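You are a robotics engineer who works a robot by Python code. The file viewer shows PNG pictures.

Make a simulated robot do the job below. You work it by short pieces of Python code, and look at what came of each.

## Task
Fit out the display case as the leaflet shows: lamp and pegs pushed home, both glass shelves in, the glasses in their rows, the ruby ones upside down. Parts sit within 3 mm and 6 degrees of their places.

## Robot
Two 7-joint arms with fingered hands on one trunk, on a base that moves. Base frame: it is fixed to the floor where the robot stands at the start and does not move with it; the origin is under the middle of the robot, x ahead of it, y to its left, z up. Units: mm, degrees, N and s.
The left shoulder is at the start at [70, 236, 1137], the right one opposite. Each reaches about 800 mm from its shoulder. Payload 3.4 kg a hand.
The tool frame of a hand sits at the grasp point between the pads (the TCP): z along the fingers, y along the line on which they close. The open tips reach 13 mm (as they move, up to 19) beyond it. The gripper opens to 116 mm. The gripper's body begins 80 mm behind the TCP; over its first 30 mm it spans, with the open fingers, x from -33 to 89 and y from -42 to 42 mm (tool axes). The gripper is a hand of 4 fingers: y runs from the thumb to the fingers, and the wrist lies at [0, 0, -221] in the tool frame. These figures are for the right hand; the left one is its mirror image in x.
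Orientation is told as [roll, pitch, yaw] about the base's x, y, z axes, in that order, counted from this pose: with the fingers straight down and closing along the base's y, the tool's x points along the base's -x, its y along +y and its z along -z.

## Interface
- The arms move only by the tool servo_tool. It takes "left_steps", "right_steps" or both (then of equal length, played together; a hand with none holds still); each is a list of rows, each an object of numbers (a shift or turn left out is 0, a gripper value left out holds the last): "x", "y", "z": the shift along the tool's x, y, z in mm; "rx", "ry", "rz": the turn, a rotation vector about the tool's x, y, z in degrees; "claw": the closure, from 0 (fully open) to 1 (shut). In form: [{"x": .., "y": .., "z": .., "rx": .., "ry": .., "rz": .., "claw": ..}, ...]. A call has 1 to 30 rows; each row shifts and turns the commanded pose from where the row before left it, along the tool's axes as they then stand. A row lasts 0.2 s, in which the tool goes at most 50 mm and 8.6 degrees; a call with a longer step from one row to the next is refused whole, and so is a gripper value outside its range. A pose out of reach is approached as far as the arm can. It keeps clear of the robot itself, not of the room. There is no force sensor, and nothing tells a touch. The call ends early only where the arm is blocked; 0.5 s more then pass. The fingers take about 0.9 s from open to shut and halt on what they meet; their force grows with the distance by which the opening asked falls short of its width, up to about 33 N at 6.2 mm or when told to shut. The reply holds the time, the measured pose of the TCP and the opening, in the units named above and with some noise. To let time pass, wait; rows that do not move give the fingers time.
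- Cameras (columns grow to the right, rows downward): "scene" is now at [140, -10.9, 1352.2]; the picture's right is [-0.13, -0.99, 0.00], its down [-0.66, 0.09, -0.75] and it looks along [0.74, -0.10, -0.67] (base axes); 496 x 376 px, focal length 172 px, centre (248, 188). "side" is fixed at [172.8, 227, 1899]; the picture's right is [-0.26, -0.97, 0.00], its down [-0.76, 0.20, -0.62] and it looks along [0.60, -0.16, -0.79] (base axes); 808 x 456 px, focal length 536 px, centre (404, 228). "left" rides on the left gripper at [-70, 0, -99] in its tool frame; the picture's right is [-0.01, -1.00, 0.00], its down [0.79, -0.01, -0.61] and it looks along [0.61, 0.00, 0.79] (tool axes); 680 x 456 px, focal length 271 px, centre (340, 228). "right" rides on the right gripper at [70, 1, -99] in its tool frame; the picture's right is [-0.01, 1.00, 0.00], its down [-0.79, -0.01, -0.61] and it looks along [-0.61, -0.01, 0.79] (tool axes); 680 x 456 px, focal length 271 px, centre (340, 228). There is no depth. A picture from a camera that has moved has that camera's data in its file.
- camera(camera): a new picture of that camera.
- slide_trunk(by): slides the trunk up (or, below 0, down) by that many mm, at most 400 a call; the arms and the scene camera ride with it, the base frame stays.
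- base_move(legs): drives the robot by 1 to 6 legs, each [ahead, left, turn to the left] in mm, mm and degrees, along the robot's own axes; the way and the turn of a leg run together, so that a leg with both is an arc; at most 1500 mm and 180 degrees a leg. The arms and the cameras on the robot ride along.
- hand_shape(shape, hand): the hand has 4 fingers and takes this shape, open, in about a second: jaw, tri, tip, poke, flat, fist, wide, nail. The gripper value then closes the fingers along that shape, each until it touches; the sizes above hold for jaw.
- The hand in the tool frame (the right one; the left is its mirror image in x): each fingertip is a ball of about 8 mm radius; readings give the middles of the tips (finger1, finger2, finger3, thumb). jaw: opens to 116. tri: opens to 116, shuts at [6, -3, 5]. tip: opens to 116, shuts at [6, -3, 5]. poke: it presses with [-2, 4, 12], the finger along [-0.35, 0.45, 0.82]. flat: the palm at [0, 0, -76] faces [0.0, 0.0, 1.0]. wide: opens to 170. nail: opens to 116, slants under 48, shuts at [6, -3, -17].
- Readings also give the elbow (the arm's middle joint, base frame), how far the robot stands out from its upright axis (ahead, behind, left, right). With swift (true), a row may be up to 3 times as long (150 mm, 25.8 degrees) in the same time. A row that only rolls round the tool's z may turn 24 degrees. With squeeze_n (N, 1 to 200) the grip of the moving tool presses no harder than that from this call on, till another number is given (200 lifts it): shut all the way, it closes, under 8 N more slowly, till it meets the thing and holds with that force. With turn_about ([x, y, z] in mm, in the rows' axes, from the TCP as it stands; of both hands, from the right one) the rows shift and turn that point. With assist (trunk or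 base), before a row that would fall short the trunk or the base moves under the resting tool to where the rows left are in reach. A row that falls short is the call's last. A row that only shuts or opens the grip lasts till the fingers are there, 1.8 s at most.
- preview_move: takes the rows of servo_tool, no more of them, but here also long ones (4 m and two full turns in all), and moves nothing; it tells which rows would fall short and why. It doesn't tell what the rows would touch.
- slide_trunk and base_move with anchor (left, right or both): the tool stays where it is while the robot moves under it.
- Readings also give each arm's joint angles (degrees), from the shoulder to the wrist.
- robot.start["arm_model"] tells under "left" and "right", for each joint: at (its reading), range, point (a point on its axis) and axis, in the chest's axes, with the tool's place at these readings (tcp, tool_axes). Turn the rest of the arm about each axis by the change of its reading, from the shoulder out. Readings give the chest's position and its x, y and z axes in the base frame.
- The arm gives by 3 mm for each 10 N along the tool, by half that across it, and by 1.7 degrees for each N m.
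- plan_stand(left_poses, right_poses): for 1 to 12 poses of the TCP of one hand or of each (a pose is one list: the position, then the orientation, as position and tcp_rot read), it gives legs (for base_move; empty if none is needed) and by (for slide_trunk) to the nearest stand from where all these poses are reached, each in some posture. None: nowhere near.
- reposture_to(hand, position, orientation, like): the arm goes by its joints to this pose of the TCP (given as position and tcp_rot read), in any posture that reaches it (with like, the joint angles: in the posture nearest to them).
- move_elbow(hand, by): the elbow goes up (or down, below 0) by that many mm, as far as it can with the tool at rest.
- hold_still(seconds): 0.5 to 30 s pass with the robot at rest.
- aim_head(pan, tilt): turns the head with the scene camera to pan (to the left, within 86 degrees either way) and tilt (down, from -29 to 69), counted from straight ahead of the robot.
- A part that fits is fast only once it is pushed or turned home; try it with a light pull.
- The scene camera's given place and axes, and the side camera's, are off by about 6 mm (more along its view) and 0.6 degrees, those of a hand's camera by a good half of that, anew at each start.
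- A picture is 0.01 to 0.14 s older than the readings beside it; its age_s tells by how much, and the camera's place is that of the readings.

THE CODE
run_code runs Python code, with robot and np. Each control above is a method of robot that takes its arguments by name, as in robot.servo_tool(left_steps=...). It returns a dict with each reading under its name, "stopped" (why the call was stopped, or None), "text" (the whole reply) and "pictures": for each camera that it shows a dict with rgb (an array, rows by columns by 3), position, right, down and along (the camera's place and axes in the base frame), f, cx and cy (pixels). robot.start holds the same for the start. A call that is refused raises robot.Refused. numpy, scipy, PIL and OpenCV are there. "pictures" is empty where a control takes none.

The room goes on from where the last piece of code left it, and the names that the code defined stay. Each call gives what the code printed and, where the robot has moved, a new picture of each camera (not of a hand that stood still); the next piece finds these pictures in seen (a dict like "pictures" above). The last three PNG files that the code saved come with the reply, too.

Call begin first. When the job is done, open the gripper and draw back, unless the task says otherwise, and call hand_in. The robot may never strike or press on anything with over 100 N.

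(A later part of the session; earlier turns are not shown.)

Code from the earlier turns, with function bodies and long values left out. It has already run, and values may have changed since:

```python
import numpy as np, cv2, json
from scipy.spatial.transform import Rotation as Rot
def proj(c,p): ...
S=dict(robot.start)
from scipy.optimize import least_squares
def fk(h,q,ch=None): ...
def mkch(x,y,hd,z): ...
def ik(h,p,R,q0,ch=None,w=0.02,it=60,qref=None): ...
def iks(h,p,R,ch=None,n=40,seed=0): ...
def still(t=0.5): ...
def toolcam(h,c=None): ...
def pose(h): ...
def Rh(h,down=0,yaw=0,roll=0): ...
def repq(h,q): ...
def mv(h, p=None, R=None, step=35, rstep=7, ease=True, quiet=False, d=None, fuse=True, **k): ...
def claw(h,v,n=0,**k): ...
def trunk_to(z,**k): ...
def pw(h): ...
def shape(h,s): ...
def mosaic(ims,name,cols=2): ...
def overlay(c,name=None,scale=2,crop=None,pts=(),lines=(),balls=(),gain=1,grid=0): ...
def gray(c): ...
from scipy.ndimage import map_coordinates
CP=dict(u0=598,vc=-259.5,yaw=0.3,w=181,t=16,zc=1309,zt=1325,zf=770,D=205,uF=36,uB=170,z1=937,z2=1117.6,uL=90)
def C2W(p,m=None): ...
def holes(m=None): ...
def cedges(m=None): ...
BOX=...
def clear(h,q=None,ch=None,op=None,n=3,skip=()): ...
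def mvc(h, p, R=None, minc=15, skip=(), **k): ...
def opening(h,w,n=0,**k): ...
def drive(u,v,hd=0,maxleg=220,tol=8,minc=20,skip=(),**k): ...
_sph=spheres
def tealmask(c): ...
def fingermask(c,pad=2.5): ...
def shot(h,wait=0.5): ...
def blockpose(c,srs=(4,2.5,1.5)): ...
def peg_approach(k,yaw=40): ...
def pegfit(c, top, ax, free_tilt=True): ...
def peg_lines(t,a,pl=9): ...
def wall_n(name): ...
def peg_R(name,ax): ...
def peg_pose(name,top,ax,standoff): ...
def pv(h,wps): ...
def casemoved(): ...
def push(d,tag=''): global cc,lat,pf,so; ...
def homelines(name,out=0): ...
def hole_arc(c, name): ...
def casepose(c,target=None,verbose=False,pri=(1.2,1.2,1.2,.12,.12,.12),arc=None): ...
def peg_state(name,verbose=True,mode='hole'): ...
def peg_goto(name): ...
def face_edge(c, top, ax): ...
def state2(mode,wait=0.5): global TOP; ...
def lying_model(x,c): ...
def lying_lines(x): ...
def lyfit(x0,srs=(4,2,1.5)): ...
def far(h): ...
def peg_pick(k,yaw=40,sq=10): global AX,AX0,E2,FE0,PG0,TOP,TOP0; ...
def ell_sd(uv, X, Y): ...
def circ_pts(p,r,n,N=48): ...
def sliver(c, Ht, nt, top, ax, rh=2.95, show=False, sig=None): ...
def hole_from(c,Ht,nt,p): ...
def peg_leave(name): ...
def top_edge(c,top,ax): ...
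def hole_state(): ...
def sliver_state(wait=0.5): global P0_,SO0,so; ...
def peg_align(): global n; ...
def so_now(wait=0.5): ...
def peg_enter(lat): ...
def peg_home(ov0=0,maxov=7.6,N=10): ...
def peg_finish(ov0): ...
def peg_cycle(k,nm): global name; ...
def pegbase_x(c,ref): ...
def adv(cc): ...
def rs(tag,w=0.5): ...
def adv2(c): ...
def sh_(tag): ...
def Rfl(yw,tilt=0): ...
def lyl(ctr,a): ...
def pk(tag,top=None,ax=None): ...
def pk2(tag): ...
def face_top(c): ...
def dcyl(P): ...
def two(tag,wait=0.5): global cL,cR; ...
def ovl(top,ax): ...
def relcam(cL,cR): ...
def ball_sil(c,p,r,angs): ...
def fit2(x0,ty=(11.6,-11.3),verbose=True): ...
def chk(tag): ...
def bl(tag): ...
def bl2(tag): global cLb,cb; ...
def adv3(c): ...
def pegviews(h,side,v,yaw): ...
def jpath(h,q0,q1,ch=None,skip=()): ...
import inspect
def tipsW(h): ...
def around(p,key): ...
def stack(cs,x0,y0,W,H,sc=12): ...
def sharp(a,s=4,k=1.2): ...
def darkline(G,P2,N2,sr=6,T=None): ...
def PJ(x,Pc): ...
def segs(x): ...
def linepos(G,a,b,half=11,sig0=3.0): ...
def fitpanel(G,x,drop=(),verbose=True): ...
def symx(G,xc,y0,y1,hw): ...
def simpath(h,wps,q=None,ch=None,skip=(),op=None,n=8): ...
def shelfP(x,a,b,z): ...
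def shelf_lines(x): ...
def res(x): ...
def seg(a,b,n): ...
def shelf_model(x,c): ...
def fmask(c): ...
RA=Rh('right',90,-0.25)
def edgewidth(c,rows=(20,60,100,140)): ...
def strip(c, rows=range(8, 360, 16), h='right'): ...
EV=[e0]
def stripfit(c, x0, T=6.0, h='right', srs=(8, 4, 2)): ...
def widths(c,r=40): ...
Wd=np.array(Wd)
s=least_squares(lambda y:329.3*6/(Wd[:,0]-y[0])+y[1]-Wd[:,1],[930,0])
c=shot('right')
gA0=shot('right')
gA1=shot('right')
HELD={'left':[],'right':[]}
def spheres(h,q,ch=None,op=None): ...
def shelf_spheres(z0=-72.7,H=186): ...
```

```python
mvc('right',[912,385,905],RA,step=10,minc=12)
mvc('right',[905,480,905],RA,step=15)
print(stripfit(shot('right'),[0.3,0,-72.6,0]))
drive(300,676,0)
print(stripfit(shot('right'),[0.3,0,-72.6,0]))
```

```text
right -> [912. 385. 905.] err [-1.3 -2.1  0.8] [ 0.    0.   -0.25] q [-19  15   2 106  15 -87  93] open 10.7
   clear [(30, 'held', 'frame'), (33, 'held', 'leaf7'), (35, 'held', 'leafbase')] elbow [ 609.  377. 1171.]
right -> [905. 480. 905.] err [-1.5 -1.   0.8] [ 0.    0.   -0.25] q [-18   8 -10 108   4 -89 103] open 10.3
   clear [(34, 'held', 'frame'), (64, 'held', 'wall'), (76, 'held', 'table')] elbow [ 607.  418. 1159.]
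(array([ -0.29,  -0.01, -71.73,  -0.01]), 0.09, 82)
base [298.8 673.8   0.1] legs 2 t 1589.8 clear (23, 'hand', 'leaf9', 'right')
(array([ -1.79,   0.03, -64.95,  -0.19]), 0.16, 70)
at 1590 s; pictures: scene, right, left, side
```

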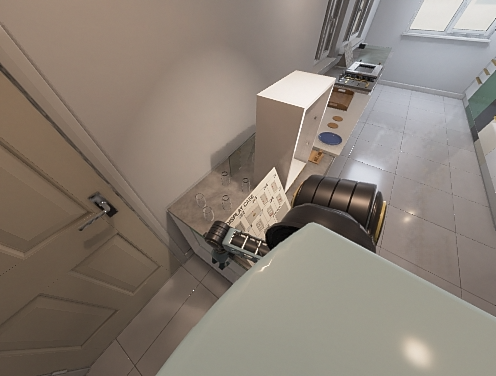

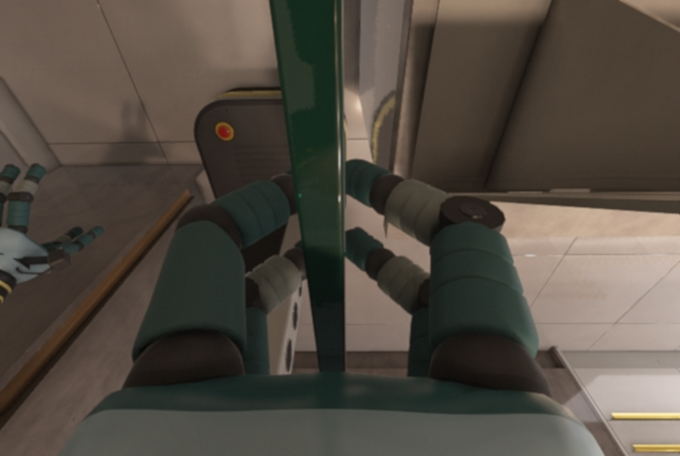

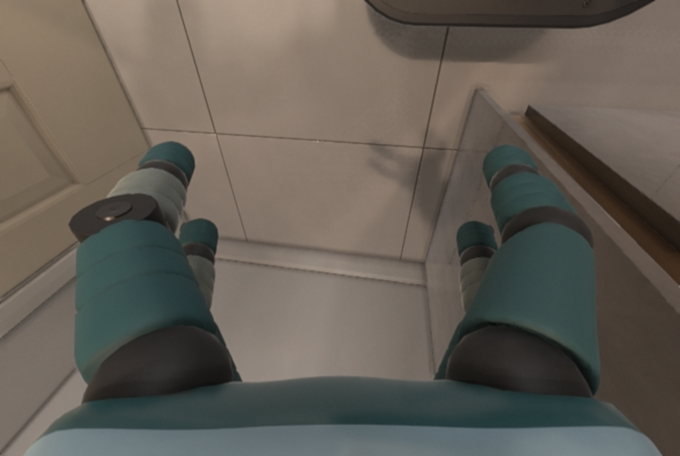

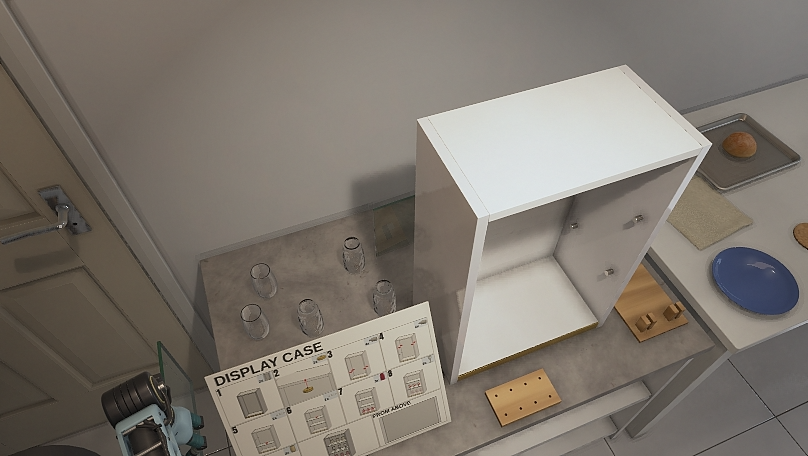

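```python
def strip2(c,T=6.0,rows=range(10,150,10),rows2=range(270,365,10),h='right',verbose=False):
    a=cv2.GaussianBlur(c['rgb'].astype(np.float32),(0,0),0.8);g=a[...,1]-a[...,0];tc=toolcam(h,c);obs=[]
    for r in list(rows)+list(rows2):
        pr=g[r-3:r+4].mean(0);m=(pr>2).astype(np.uint8);n,lab,st,_=cv2.connectedComponentsWithStats(m[None]);
        cand=[i for i in range(1,n) if st[i,2]>15]
        if not cand:continue
        i=min(cand,key=lambda i:abs(st[i,0]+st[i,2]/2-325));l,w=st[i,0],st[i,2]
        R_=a[r-1:r+2].mean(0);gr=np.linalg.norm(R_[2:]-R_[:-2],axis=1)
        for b,j in((-1,l),(1,l+w-1)):
            if j<8 or j>670:continue
            k=np.arange(j-4,j+5);wt=gr[k-1];wt=np.clip(wt-0.5*wt.max(),0,None);obs.append((b,(wt*k).sum()/wt.sum(),r))
    def res(y):
        o=[]
        for b,u,r in obs:
            A=proj(tc,np.array([70,y[0]+y[1]*70+b*T/2,y[2]+y[3]*70]));B=proj(tc,np.array([0,y[0]+b*T/2,y[2]]));o.append(A[0]+(B[0]-A[0])*(r-A[1])/(B[1]-A[1])-u)
        return np.r_[o,y[3]*30]
    s=least_squares(res,[0,0,-72,0],loss='cauchy',f_scale=0.5);y=s.x
    return 'y@60 %.2f yaw %.2f z@60 %.2f slope %.1f res %.2f'%(y[0]+60*y[1],np.degrees(y[1]),y[2]+60*y[3],np.degrees(y[3]),np.median(abs(s.fun)))
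print(strip2(gA0));print(strip2(gA1));print(strip2(shot('right')))
drive(100,667,0)
print(strip2(shot('right')))
drive(-260,668,0)
print(strip2(shot('right')))
```

```text
y@60 0.20 yaw -0.10 z@60 -72.97 slope -0.3 res 0.15
y@60 0.05 yaw -0.28 z@60 -72.79 slope -0.2 res 0.10
y@60 -0.96 yaw -0.66 z@60 -72.06 slope 0.2 res 0.19
base [ 97.8 664.2   0.1] legs 1 t 1593.2 clear (27, 'box', 'cab', 'left')
y@60 -1.41 yaw -1.47 z@60 -69.69 slope 4.2 res 0.21
base [-260.8  669.2    0. ] legs 2 t 1597.2 clear (27, 'box', 'cab', 'left')
y@60 -1.44 yaw -0.99 z@60 -71.90 slope 1.2 res 0.21
at 1598 s; pictures: scene, right, left, side
```

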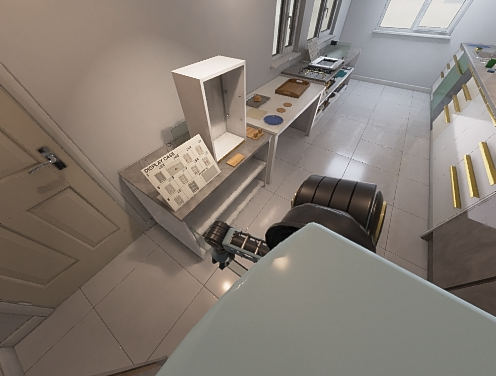

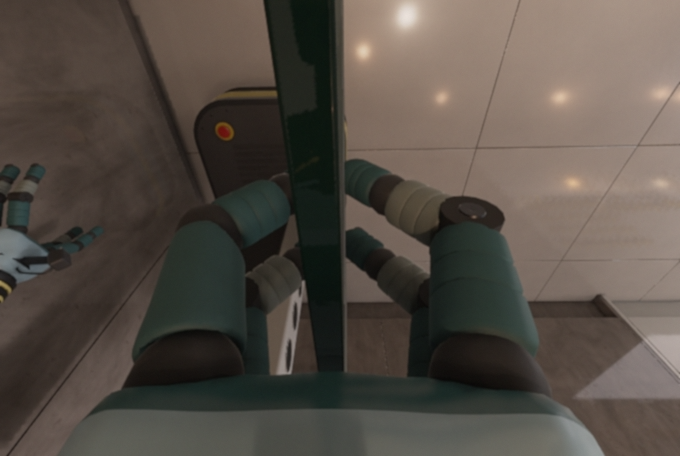

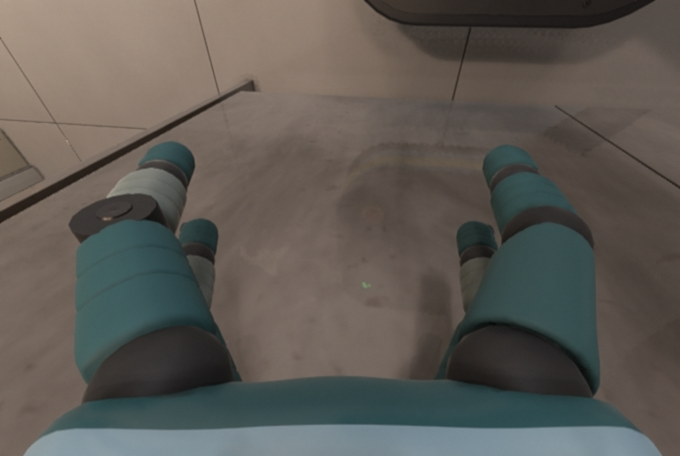

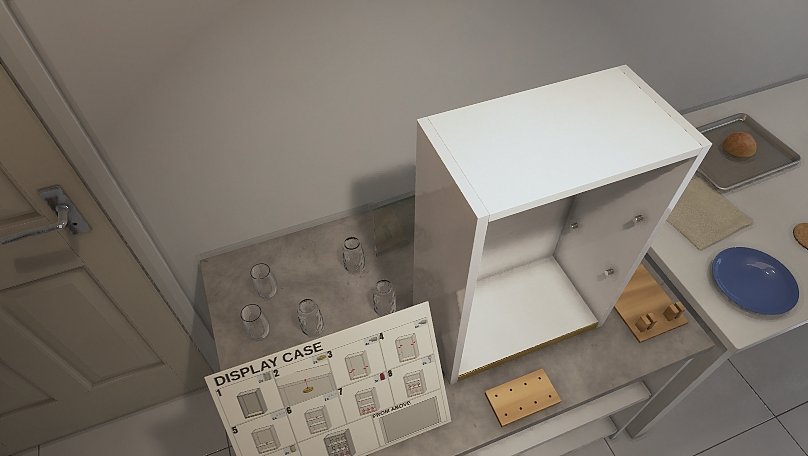

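```python
drive(-260,-100,0)
print(strip2(shot('right')),pw('right'))
def Rsh(down,roll=0,yaw=0):
    R=Rzx_(np.array([np.cos(np.radians(down)),0,-np.sin(np.radians(down))]),np.array([0,1.,0]))
    return Rot.from_euler('z',yaw,degrees=True).as_matrix()@Rot.from_euler('x',roll,degrees=True).as_matrix()@R
def Rzx_(z,x):
    z=z/np.linalg.norm(z);x=x-z*(x@z);x/=np.linalg.norm(x);return np.c_[x,np.cross(z,x),z]
def atw(w,R): return (np.array(w,float)+221*R[:,2],R)
wps=[([150,-320,905],Rh('right',90,0)),([150,-320,905],Rh('right',90,45)),([150,-320,905],Rsh(90)),atw([140,-320,1160],Rsh(65)),atw([120,-320,1220],Rsh(45)),atw([100,-320,1260],Rsh(20)),atw([100,-320,1260],Rsh(0))]
q=simpath('right',wps);print(pv('right',wps))
for zc_ in(1150,1200):
  for u_ in (455,570,688):
    qq,e=ik('right',[u_,-260,970],Rsh(0),q,mkch(-72,-100,0,zc_));print(zc_,u_,qq.round(),round(e,1),clear('right',qq,mkch(-72,-100,0,zc_),n=2))
```

```text
base [-265.6  -98.5   -0.3] legs 4 t 1607.2 clear (64, 'box', 'cab', 'left')
y@60 -1.64 yaw -1.24 z@60 -69.80 slope 4.8 res 0.40 [  45.92 -308.98  904.6 ]
[ 150. -320.  905.] e 0.0 q [  3.   6.  -9.  87.   7. -89.  99.] elbow [-150. -362. 1159.] (128, 'held', 'table')
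[ 150. -320.  905.] e 0.0 q [  6.  16. -20.  87.  17. -87.  63.] elbow [-140. -404. 1168.] (129, 'held', 'table')
[ 150. -320.  905.] e 0.0 q [ 10.  25. -30.  87.  26. -84.  26.] elbow [-125. -438. 1183.] (189, 'held', 'table')
[ 233. -320.  960.] e 0.0 q [  8.  27. -29.  96.  15. -68.  30.] elbow [-135. -450. 1185.] (200, 'held', 'table')
[ 276. -320. 1064.] e 0.0 q [  5.  30. -25. 110.   6. -62.  35.] elbow [-147. -465. 1190.] (198, 'held', 'rack')
[ 308. -320. 1184.] e 0.0 q [  2.  30. -20. 120. -11. -50.  42.] elbow [-159. -465. 1188.] (184, 'held', 'caseR')
[ 321. -320. 1260.] e 0.0 q [ -0.  23. -16. 120. -30. -33.  49.] elbow [-168. -438. 1175.] (164, 'held', 'caseR')
True
1150 455 [-11.  14. -22. 128. -45. -35.  49.] 0.0 [(30, 'held', 'caseL'), (30, 'held', 'caseR')]
1150 570 [ 12.  11. -22. 103. -38. -32.  49.] 0.0 [(2, 'held', 'caseL'), (2, 'held', 'caseR')]
1150 688 [ 34.   2. -18.  68. -44. -19.  55.] 0.0 [(2, 'held', 'caseL'), (2, 'held', 'caseR')]
1200 455 [-16.   7. -18. 120. -56. -23.  56.] 0.0 [(30, 'held', 'caseL'), (30, 'held', 'caseR')]
1200 570 [  8.   5. -17.  96. -50. -22.  55.] 0.0 [(2, 'held', 'caseL'), (2, 'held', 'caseR')]
1200 688 [ 32. -11.   2.  60. -73.  -4.  62.] 0.0 [(2, 'held', 'caseL'), (2, 'held', 'caseR')]
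at 1608 s; pictures: scene, right, left, side
```

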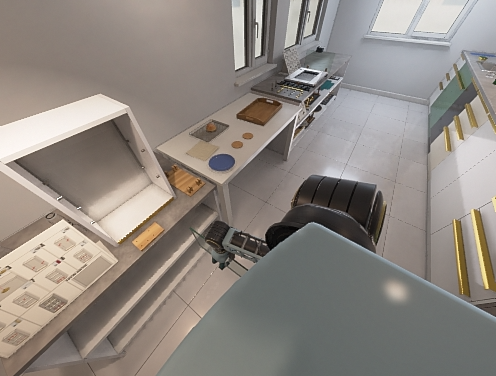

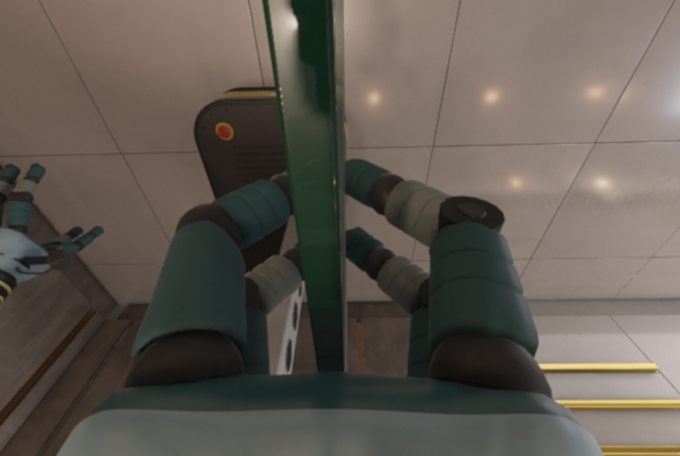

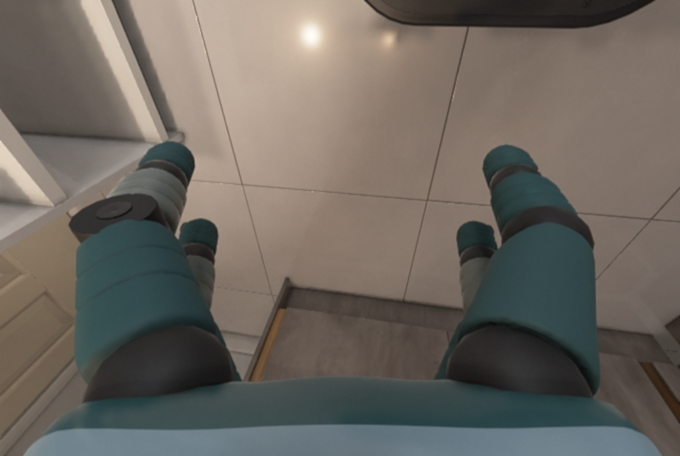

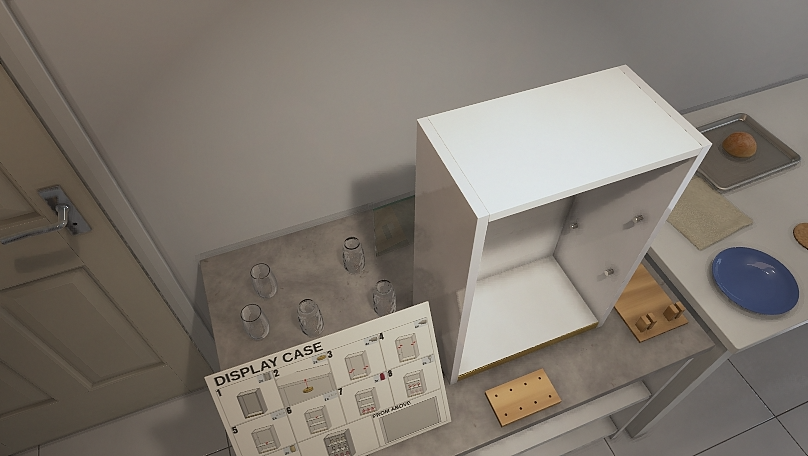

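```python
robot.aim_head(pan=-15,tilt=50)
qL,e=ik('left',[200,200,1150],Rh('left',20,-45),[2,10,-10,120,-10,-50,105]);print(qL.round(),e,jpath('left',S['left_joint angles'],qL))
repq('left',qL)
for p,R in wps[:3]: mvc('right',p,R,step=20,rstep=4)
print(strip2(shot('right')))
mvc('right',*wps[3],step=12,rstep=2.5)
print(strip2(shot('right')))
```

```text
[-63.  85.  26. 109.  10.  26. 143.] 0.01208522339471151 ((388, 'tip', 'table'), 368)
left at [ 200.33  200.01 1149.9 ] err [ 0.3  0.  -0.1] [ 0.34  0.09 -0.03] q [-59.0, 82.7, 23.4, 109.9, 4.0, 25.0, 146.9]
right -> [ 150. -320.  905.] err [-1.9 -2.5  1.9] [-0.1  0.2 -0.3] q [  2   6  -8  88   6 -90  98] open 9.9
   clear [(132, 'held', 'table'), (158, 'held', 'block'), (211, 'held', 'rack')] elbow [-154. -362. 1160.]
right -> [ 150. -320.  905.] err [-0.6 -3.7  0.6] [-0.14 -0.14 -0.  ] q [  5  16 -19  88  17 -88  62] open 9.6
   clear [(179, 'held', 'table'), (197, 'held', 'block'), (291, 'held', 'leaf0')] elbow [-146. -408. 1167.]
right -> [ 150. -320.  905.] err [-0.8 -3.7  2.7] [ 0.   0.2 -0.4] q [  9  25 -29  88  26 -85  25] open 9.5
   clear [(268, 'held', 'table2'), (299, 'held', 'table'), (320, 'held', 'block')] elbow [-133. -440. 1184.]
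y@60 -2.10 yaw -0.96 z@60 -70.48 slope 0.4 res 0.09
right -> [ 233.4  -320.    959.71] err [ 0.8 -4.   1.6] [ 0.1  0.1 -0.1] q [  7  27 -27  97  15 -68  29] open 9.5
   clear [(203, 'held', 'table'), (208, 'held', 'rack'), (208, 'held', 'table2')] elbow [-140. -449. 1185.]
y@60 -0.14 yaw -1.19 z@60 -70.44 slope 1.0 res 0.09
at 1626 s; pictures: scene, right, left, side
```

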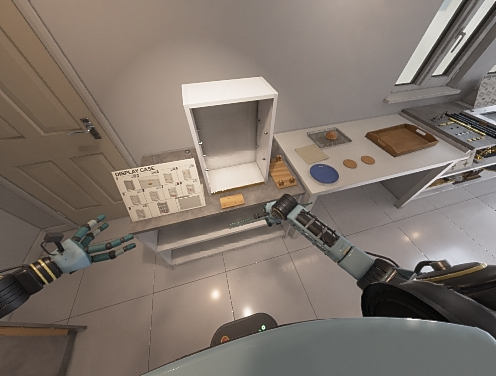

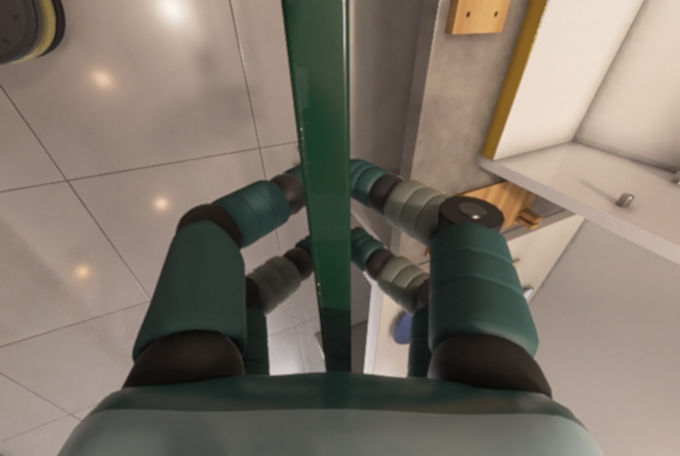

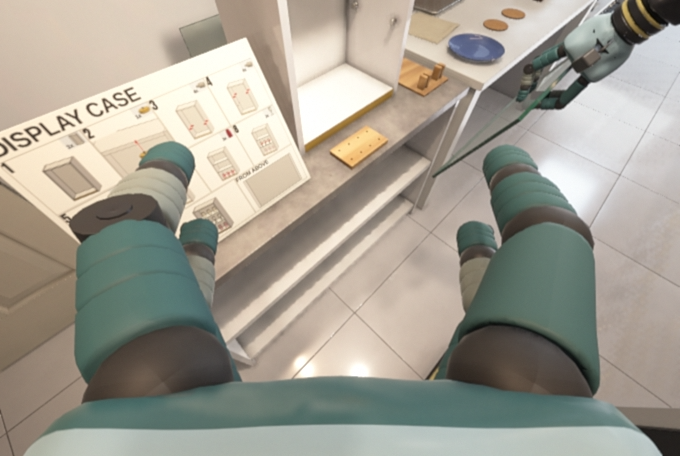

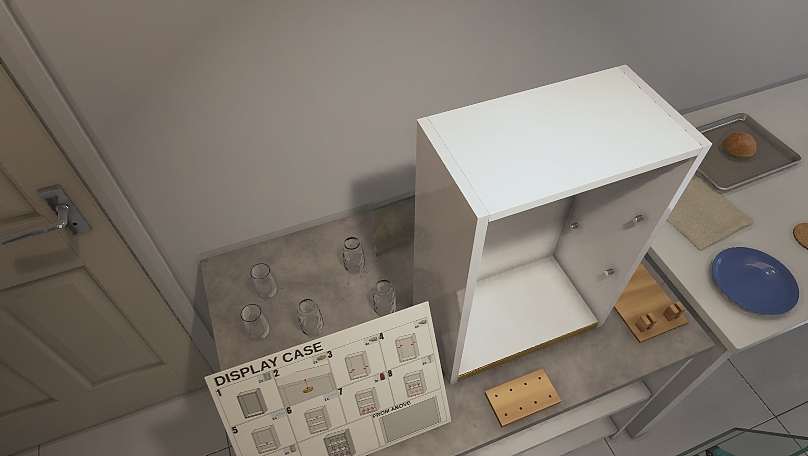

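```python
def stripv(c):
    s=strip2(c);t=s.split();print(S['t'],s);return float(t[1]),float(t[5])
for w in wps[4:]:
    mvc('right',*w,step=14,rstep=3)
    y,z=stripv(shot('right'))
    if y>14 or z>-63: break
```

```text
right -> [ 276.27 -320.   1063.73] err [ 0.1 -4.4  0.9] [-0.2  0.2 -0.1] q [  4  31 -24 112   6 -62  35] open 9.4
   clear [(225, 'held', 'rack'), (244, 'held', 'block'), (244, 'held', 'caseR')] elbow [-149. -465. 1191.]
1629.3 y@60 3.22 yaw -1.34 z@60 -69.80 slope 0.6 res 0.14
right -> [ 307.67 -320.   1184.41] err [-0.3 -3.4  1.9] [-0.2  0.2 -0.2] q [  1  30 -20 121 -10 -50  41] open 9.5
   clear [(186, 'held', 'caseR'), (197, 'held', 'caseL'), (217, 'held', 'pegRF2')] elbow [-161. -467. 1191.]
1632.6 y@60 7.84 yaw -1.52 z@60 -67.40 slope 1.9 res 0.15
right -> [ 321. -320. 1260.] err [-0.7 -3.4 -0.6] [ 0.1  0.1 -0.2] q [ -1  23 -14 121 -28 -33  47] open 10.1
   clear [(166, 'held', 'caseR'), (171, 'held', 'caseT'), (178, 'held', 'caseL')] elbow [-170. -439. 1175.]
1635.7 y@60 12.68 yaw -1.15 z@60 -64.12 slope 3.5 res 0.17
at 1636 s; pictures: scene, right, side
```

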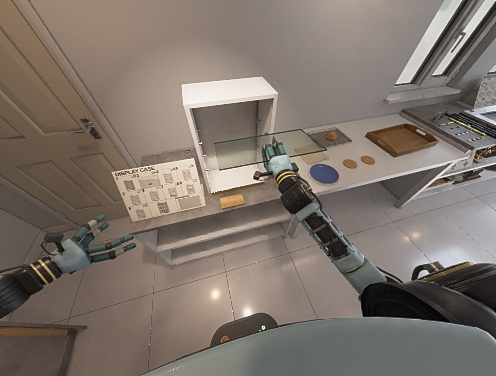

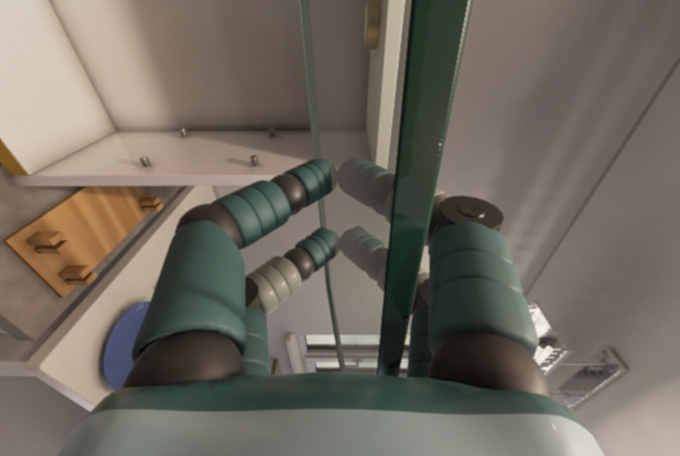

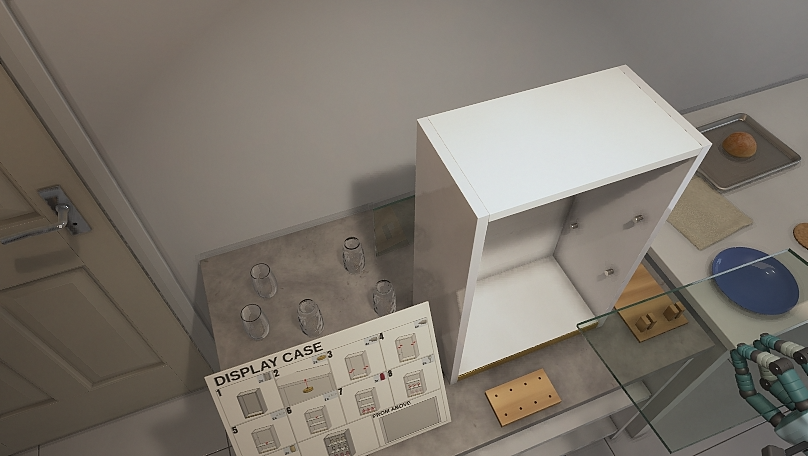

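```python
mvc('right',[335,-290,1290],Rsh(-11),step=12,rstep=2.5)
c1=shot('right');stripv(c1);still(2);c2=shot('right');stripv(c2)
overlay(c2,'a.png',1.5,grid=50)
```

```text
right -> [ 335. -290. 1290.] err [-1.9 -1.5  0.7] [ 0.1 -0.  -0.4] q [  0   8 -13 115 -47 -20  51] open 10.2
   clear [(154, 'held', 'caseT'), (155, 'held', 'caseR'), (158, 'held', 'caseL')] elbow [-165. -368. 1158.]
1638.1 y@60 13.48 yaw -1.10 z@60 -64.02 slope 3.1 res 0.09
1640.6 y@60 13.50 yaw -1.06 z@60 -64.01 slope 3.1 res 0.11
at 1641 s; pictures: scene, right, side, a.png
```

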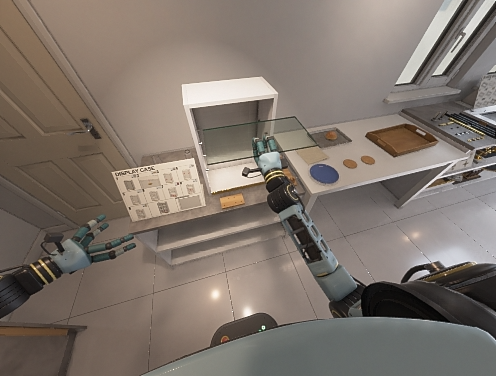

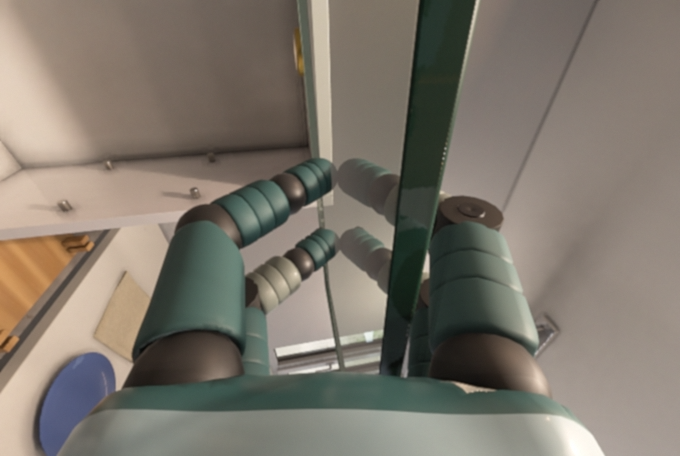

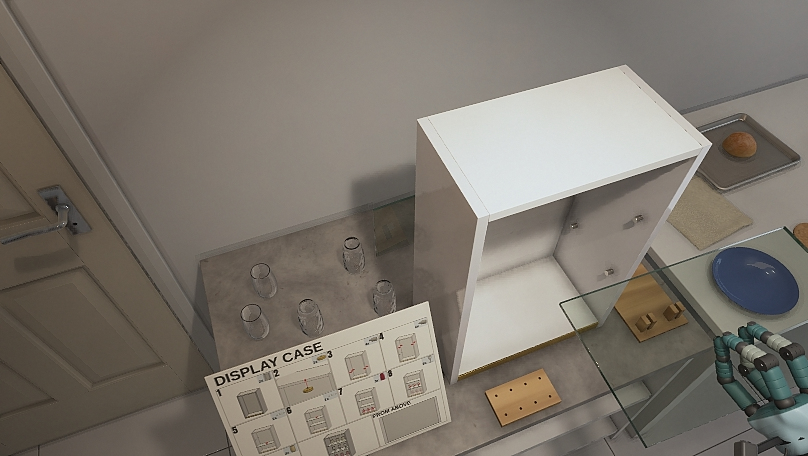

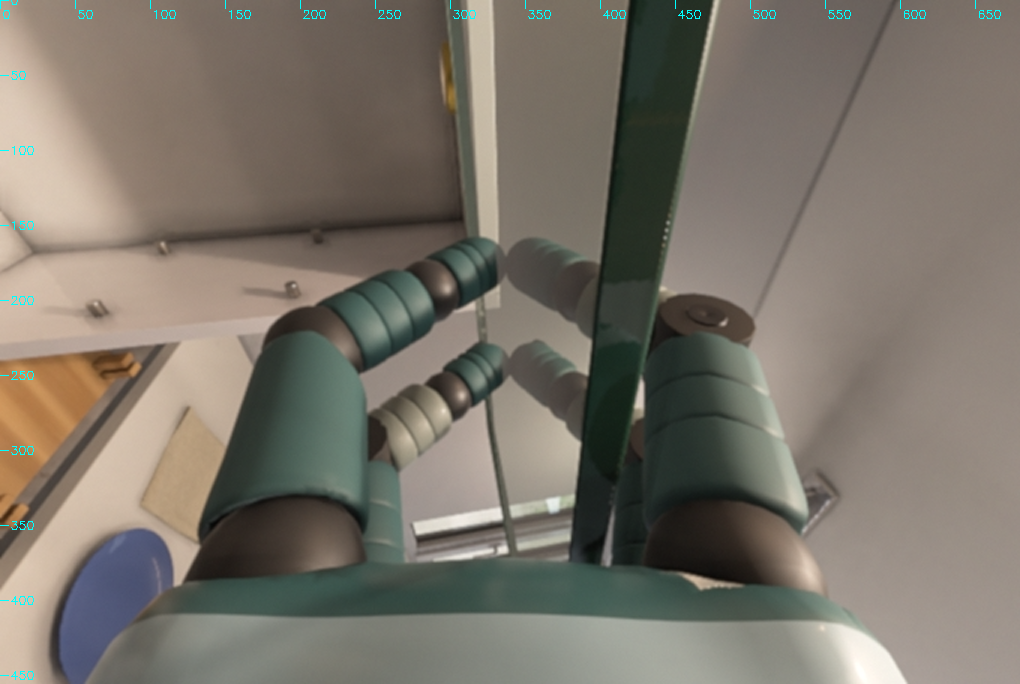

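```python
HELD['right']=[(tuple(Rot.from_euler('x',11,degrees=True).apply(np.array(a)-[0,0,3])+[0,0,3]),r) for a,r in shelf_spheres(-68)]
print(HELD['right'][:2])
mvc('right',[265,-255,1345],Rsh(-11),step=15,rstep=2.5)
trunk_to(1060)
pL=np.array([470-190,-190,1130.]);RLo=Rh('left',35,-25)
sol=iks('left',pL,RLo,n=20);q0=np.array(S['left_joint angles']);sol.sort(key=lambda q:abs(q-q0).sum());print(q0,[q.round() for q in sol[:3]])
simpath('left',[([250,50,1050],Rh('left',30,-35)),(pL,RLo)])
print(pv('left',[([250,50,1050],Rh('left',30,-35)),(pL,RLo)]));stripv(shot('right'))
```

```text
[((np.float64(-176.00000000000003), np.float64(12.975011685605047), np.float64(-63.750648474441164)), 3), ((np.float64(-176.00000000000003), np.float64(-21.370607482173018), np.float64(112.94224454613838)), 3)]
right -> [ 265. -255. 1345.] err [-1.5 -2.8  0.7] [ 0.1  0.1 -0.4] q [ -6  11 -22 134 -45 -35  44] open 10.5
   clear [(218, 'held', 'caseL'), (218, 'held', 'caseT'), (220, 'held', 'caseR')] elbow [-195. -381. 1161.]
chest [-259.01  -98.41 1062.2 ]
[-58.   82.7  22.2 109.8   4.3  25.  146.6] [array([  68.,  -22.,  -27.,   93.,    5., -106.,  109.]), array([  79.,   -6.,  -42.,   93.,   29., -101.,  126.]), array([ 86.,   1., -50.,  93.,  39., -96., 134.])]
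[ 250.   50. 1050.] e 40.4 q [-52. 106.  70. 129.  82. -41. 121.] elbow [-101.  391. 1117.] (196, 'tip', 'table')
[ 280. -190. 1130.] e 111.6 q [-62. 146.  94. 104.  71. -64. 157.] elbow [  25.  265. 1177.] (254, 'tip', 'caseL')
left hand would fall short: row 1, 2, 3, 4, 5 (row 1: joint 1, 7 at its end (1 is at the shoulder); short by 56.0 mm and 3.0 degrees; another posture of the arm reaches the last pose; with assist the robot looks for a place from which the rows are in reach)
left fingertips at the last pose, as now bent (base frame): [[333.0, -98.0, 1145.0], [312.0, -91.0, 1114.0], [270.0, -216.0, 1114.0], [291.0, -224.0, 1145.0]]
False
1648.4 y@60 14.36 yaw -1.69 z@60 -63.43 slope 0.2 res 0.25
at 1648 s; pictures: scene, right, left, side
```

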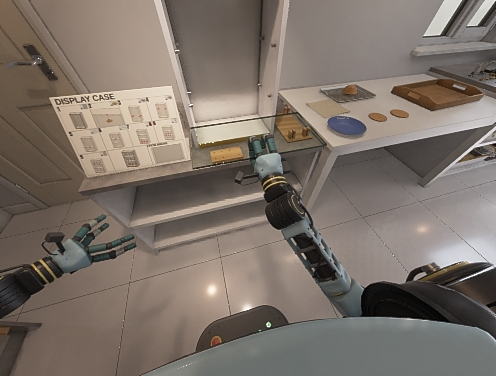

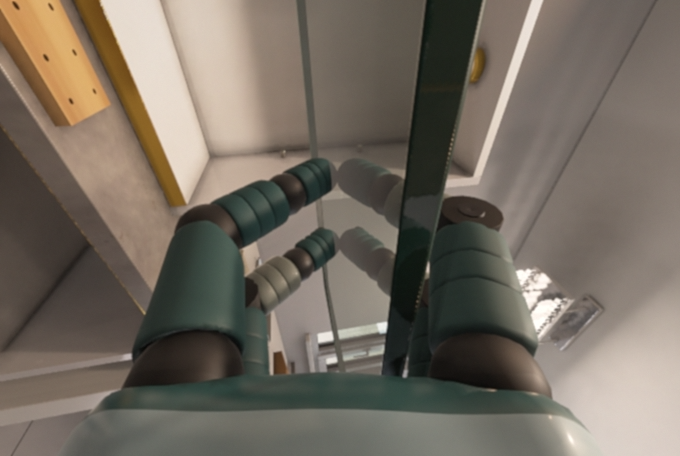

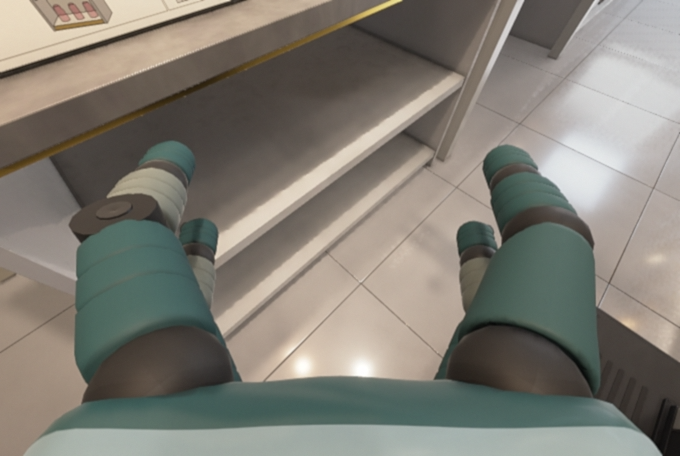

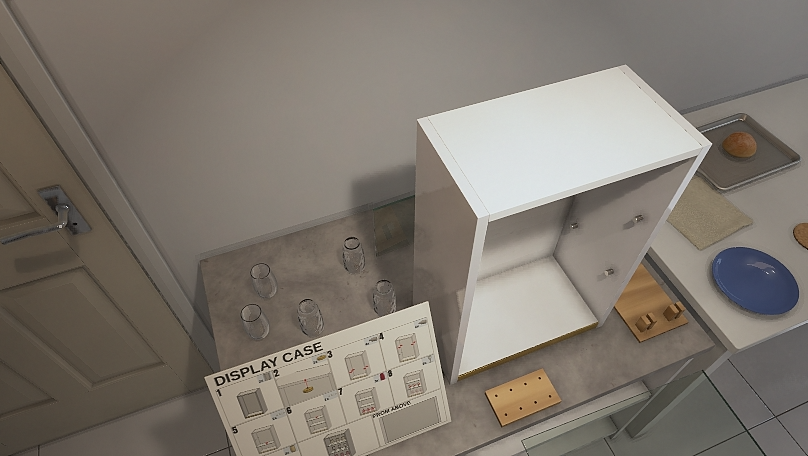

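```python
qL,e=ik('left',[280,150,950],Rh('left',20,-10),[9,12,-10,115,-5,-55,105]);print(qL.round(),e,jpath('left',S['left_joint angles'],qL))
print([fk('left',np.array(S['left_joint angles'])*(1-s)+qL*s)[0].round() for s in(.25,.5,.75)])
repq('left',qL)
wl=[([290,100,1100],Rh('left',25,-20)),(pL,RLo)]
simpath('left',wl);print(pv('left',wl))
```

```text
[  5.  25.   5. 136.  25. -68.  99.] 0.042544427728660204 ((175, 'tip', 'table'), 96)
[array([252., 249., 827.]), array([277., 264., 862.]), array([287., 228., 896.])]
left at [279.57 149.92 949.5 ] err [-0.4 -0.1 -0.5] [-0.06  0.22 -0.08] q [11.1, 72.1, -14.1, 136.2, 24.7, -49.5, 144.7]
[ 290.  100. 1100.] e 0.0 q [ 58.  55. -25. 124.  58. -76. 121.] elbow [-36. 354. 994.] (253, 'tip', 'table')
[ 280. -190. 1130.] e 0.0 q [ 89.   3. -53.  92.  43. -93. 136.] elbow [  83.  129. 1075.] (268, 'tip', 'caseL')
True
at 1651 s; pictures: scene, left, side
```

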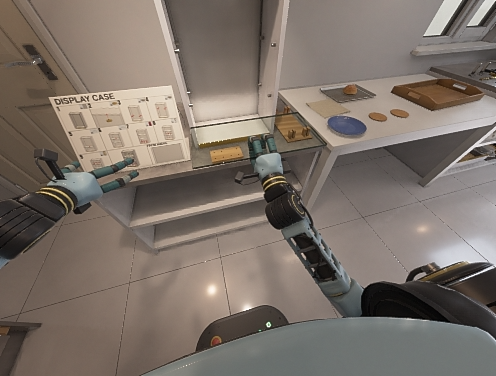

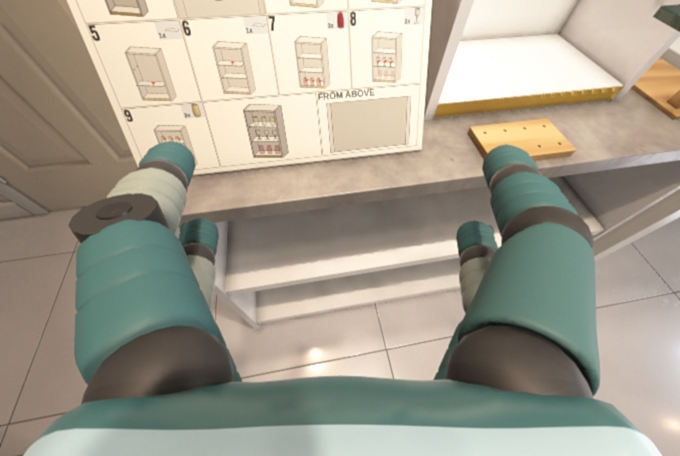

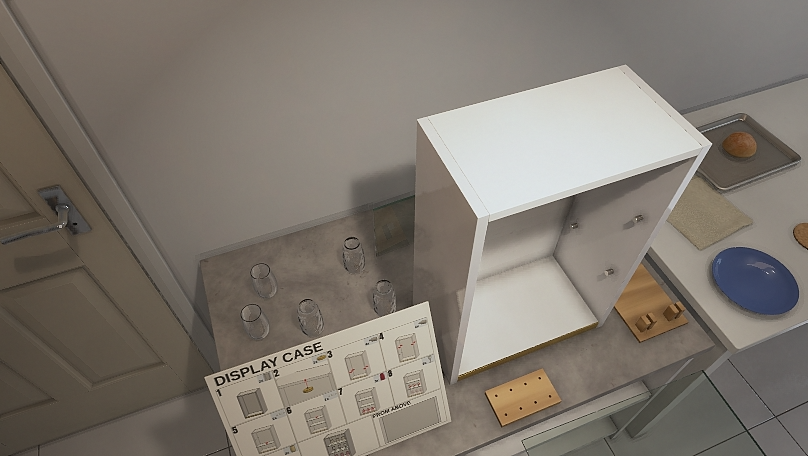

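```python
for w in wl: mvc('left',*w,step=45,rstep=8)
shape('left','wide')
drive(-80,-100,0)
mv('right',[450,-260,978],Rsh(-11),step=10,rstep=2)
cl=shot('left');cr=shot('right');stripv(cr)
overlay(cl,'a.png',1.7,grid=50)
```

```text
left -> [ 290.  100. 1100.] err [ 1.1 -1.1  1.2] [-0.15 -0.05  0.03] q [ 57  54 -24 124  58 -77 121] open 115.5
   clear [(324, 'tip', 'leaf5'), (325, 'tip', 'leaf4'), (325, 'tip', 'leaf6')] elbow [-35. 350. 991.]
left -> [ 280. -190. 1130.] err [-1.2 -1.1 -0.9] [ 0.08 -0.37  0.13] q [ 89   3 -53  94  42 -94 137] open 115.5
   clear [(280, 'tip', 'caseL'), (305, 'tip', 'pegLF2'), (319, 'tip', 'caseT')] elbow [  84.  129. 1072.]
left wide open 169.7 [[-19.7, 92.7, -12.6], [19.0, 94.5, -12.6], [19.4, -94.5, -12.1], [-19.0, -93.9, -13.0]]
base [ -75.3 -101.6    0.2] legs 1 t 1658.9 clear (39, 'held', 'caseR', 'right')
right -> [ 450. -260.  978.] err [ 1.1 -0.  -0.3] [-0.1  0.2 -0. ] q [ -6  12 -21 135 -45 -35  43] open 10.1
1661.4 y@60 14.03 yaw -1.23 z@60 -63.45 slope 2.2 res 0.08
at 1661 s; pictures: scene, right, left, side, a.png
```

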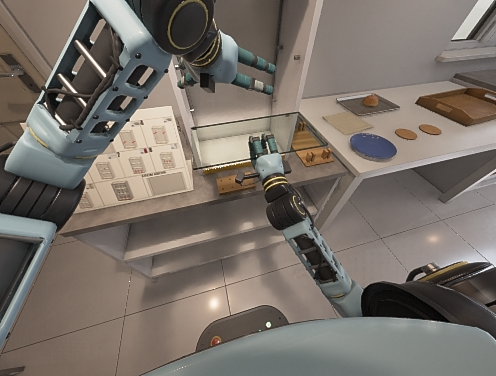

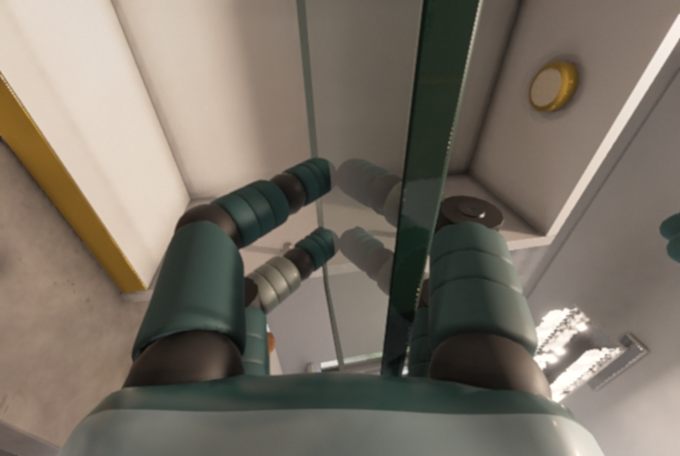

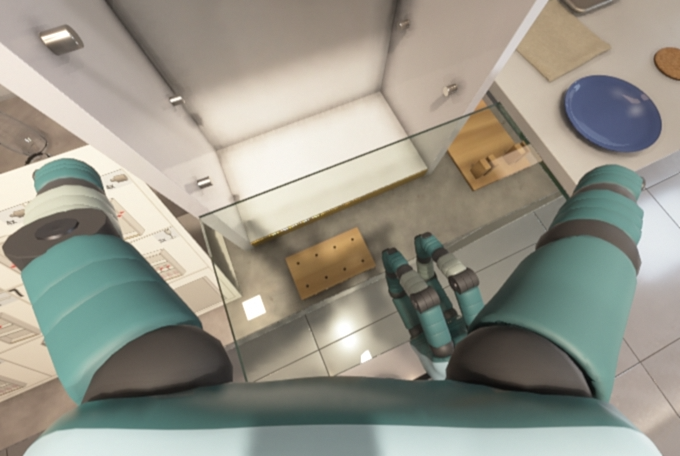

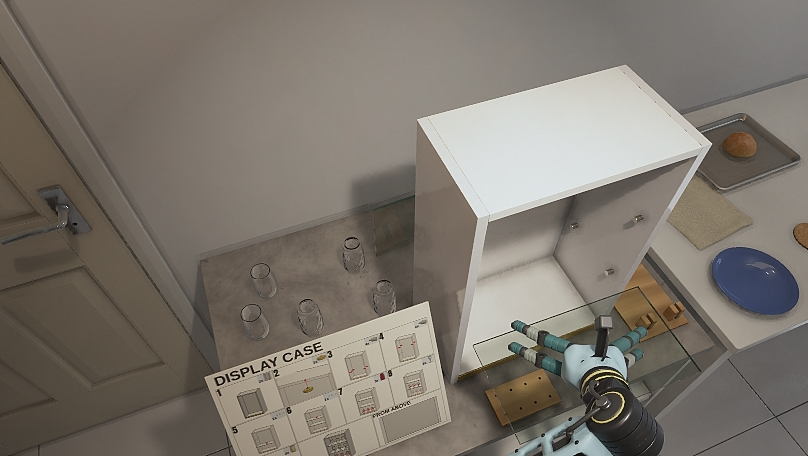

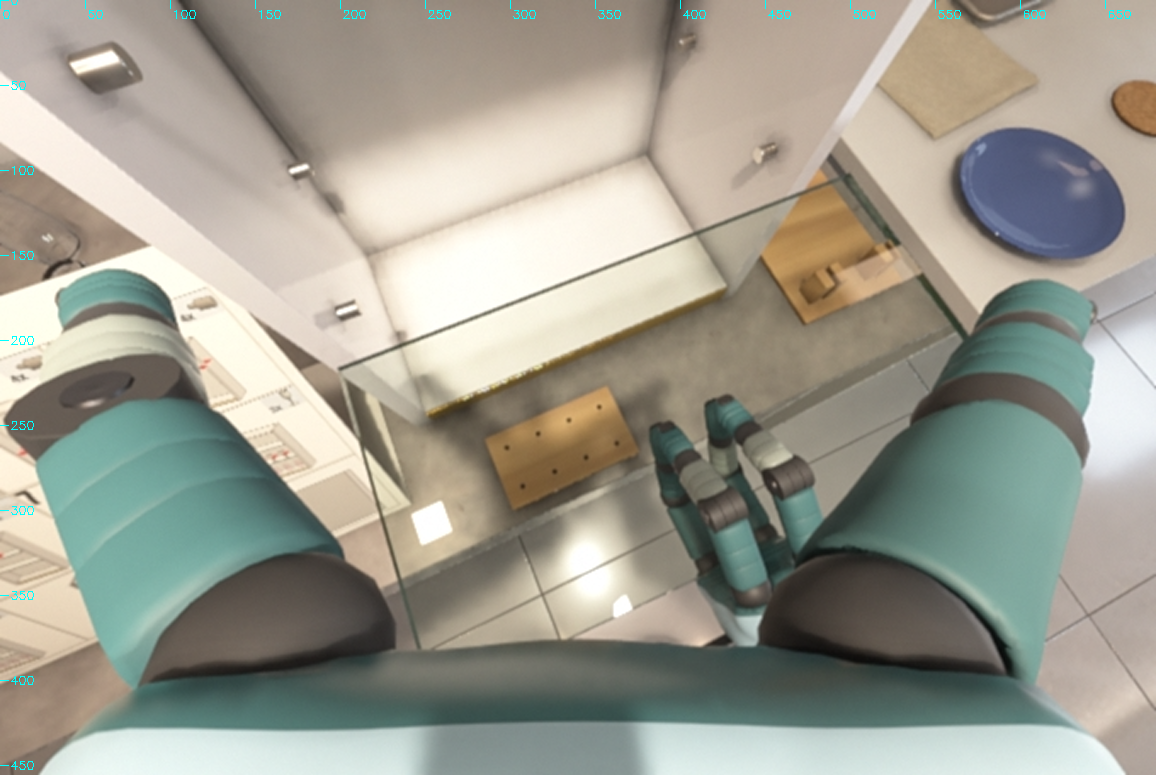

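```python
SL,SH,ST=358.,186.,6.
def SP(x,a,b,z=0):
    # shelf point in W; x = centre depth, lateral, z (case frame), roll, pitch (far edge up), yaw, L, H ; a: +1 far edge, b: +1 left
    R=Rot.from_euler('ZYX',[x[5],-x[4],x[3]],degrees=True).as_matrix()
    return C2W(np.array(x[:3])+R@[a*x[7]/2,b*x[6]/2,z])
def SLines(x): return [[SP(x,a,b,z) for a,b in[(1,1),(1,-1),(-1,-1),(-1,1),(1,1)]] for z in(-3,3)]
def ridge(c,Pw,Tw,sr,mask=None,thr=0.04):
    if '_l' not in c: c['_l']=np.log(cv2.GaussianBlur(c['rgb'][...,0].astype(np.float32),(0,0),0.6)+8)
    ok0=(Pw-c['position'])@c['along']>15
    uv=proj(c,Pw);t=proj(c,Pw+Tw*1e-2)-uv;t/=np.linalg.norm(t,axis=1)[:,None];nn=np.c_[-t[:,1],t[:,0]]
    k=np.arange(-sr-7,sr+7.1,0.25);Q=uv[:,None,None]+k[None,:,None,None]*nn[:,None,None]+np.arange(-2,3)[None,None,:,None]*t[:,None,None]
    pr=map_coordinates(c['_l'],[Q[...,1],Q[...,0]],order=1,mode='nearest').mean(2)
    out=np.zeros(len(uv));ok=np.zeros(len(uv),bool);n=len(k)
    for i,p in enumerate(pr):
        sc=np.minimum(p[:-40],p[40:])-p[20:-20];kk=k[20:-20];sc=np.where(abs(kk)<=sr,sc,-9);j=sc.argmax()
        if sc[j]<thr or abs(kk[j])>sr-0.2:continue
        j+=20;g=np.gradient(p);a=j-20+np.argmin(g[j-20:j+1]);b=j+np.argmax(g[j:j+21]);out[i]=(k[a]+k[b])/2;ok[i]=True
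    ok&=ok0&(uv[:,0]>7)&(uv[:,0]<672)&(uv[:,1]>7)&(uv[:,1]<448)
    if mask is not None: ok&=mask[np.clip(uv[:,1].astype(int),0,455),np.clip(uv[:,0].astype(int),0,679)]>0
    return ok,uv+out[:,None]*nn
def cat(o): return np.vstack([k[0] for k in o]),np.vstack([k[1] for k in o])
def m_mid(x,which='FLR'):
    d={'F':((1,.97),(1,-.97)),'L':((.95,1),(-.95,1)),'R':((.95,-1),(-.95,-1)),'N':((-1,.97),(-1,-.97))}
    return cat([seg(SP(x,*d[k][0]),SP(x,*d[k][1]),40) for k in which])
def m_near(x): return cat([seg(SP(x,-1,0.39,z),SP(x,-1,0.0,z),40) for z in(-3,3)])
def pegends(): return {n:(holes()[n]-wall_n(n)*15) for n in holes() if n[0] in 'LR' and len(n)==3}
print(list(holes()))
def x_from_tool(near=(12.5,-68),far=(-18.5,115)):
    p,R=pose('right');A=p+R@[0,*near];B=p+R@[0,*far];ex=(B-A)/np.linalg.norm(B-A);ey=R[:,0]*np.sign(R[1,0]);ez=np.cross(ex,ey)
    Rc=Rot.from_euler('z',-CP['yaw'],degrees=True).as_matrix();cc=Rc@((A+B)/2-[CP['u0'],CP['vc'],0]);e=Rot.from_matrix(Rc@np.c_[ex,ey,ez]).as_euler('ZYX',degrees=True)
    return np.array([*cc,e[2],-e[1],e[0],SL,SH])
x0=x_from_tool();print(x0)
clc=casepose(cl,verbose=True)
mosaic([overlay(clc,None,1.7,lines=SLines(x0)+[list(e) for e in cedges()]+sum([homelines(n) for n in pegends()],[])),overlay(cr,None,1.2,lines=[[a+(b-a)*s for s in np.linspace(0,1,20)] for L in SLines(x0) for a,b in zip(L[:-1],L[1:])])],'a.png',cols=1)
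```

```text
['LAMP', 'LF1', 'LF2', 'LB1', 'LB2', 'RF1', 'RF2', 'RB1', 'RB2']
[-123.35    0.95  979.06   -0.1     1.19   -0.36  358.    186.  ]
  casepose [-0.8  -1.2  -0.06  0.14 -0.01 -0.04] {}
at 1661 s; pictures: a.png
```

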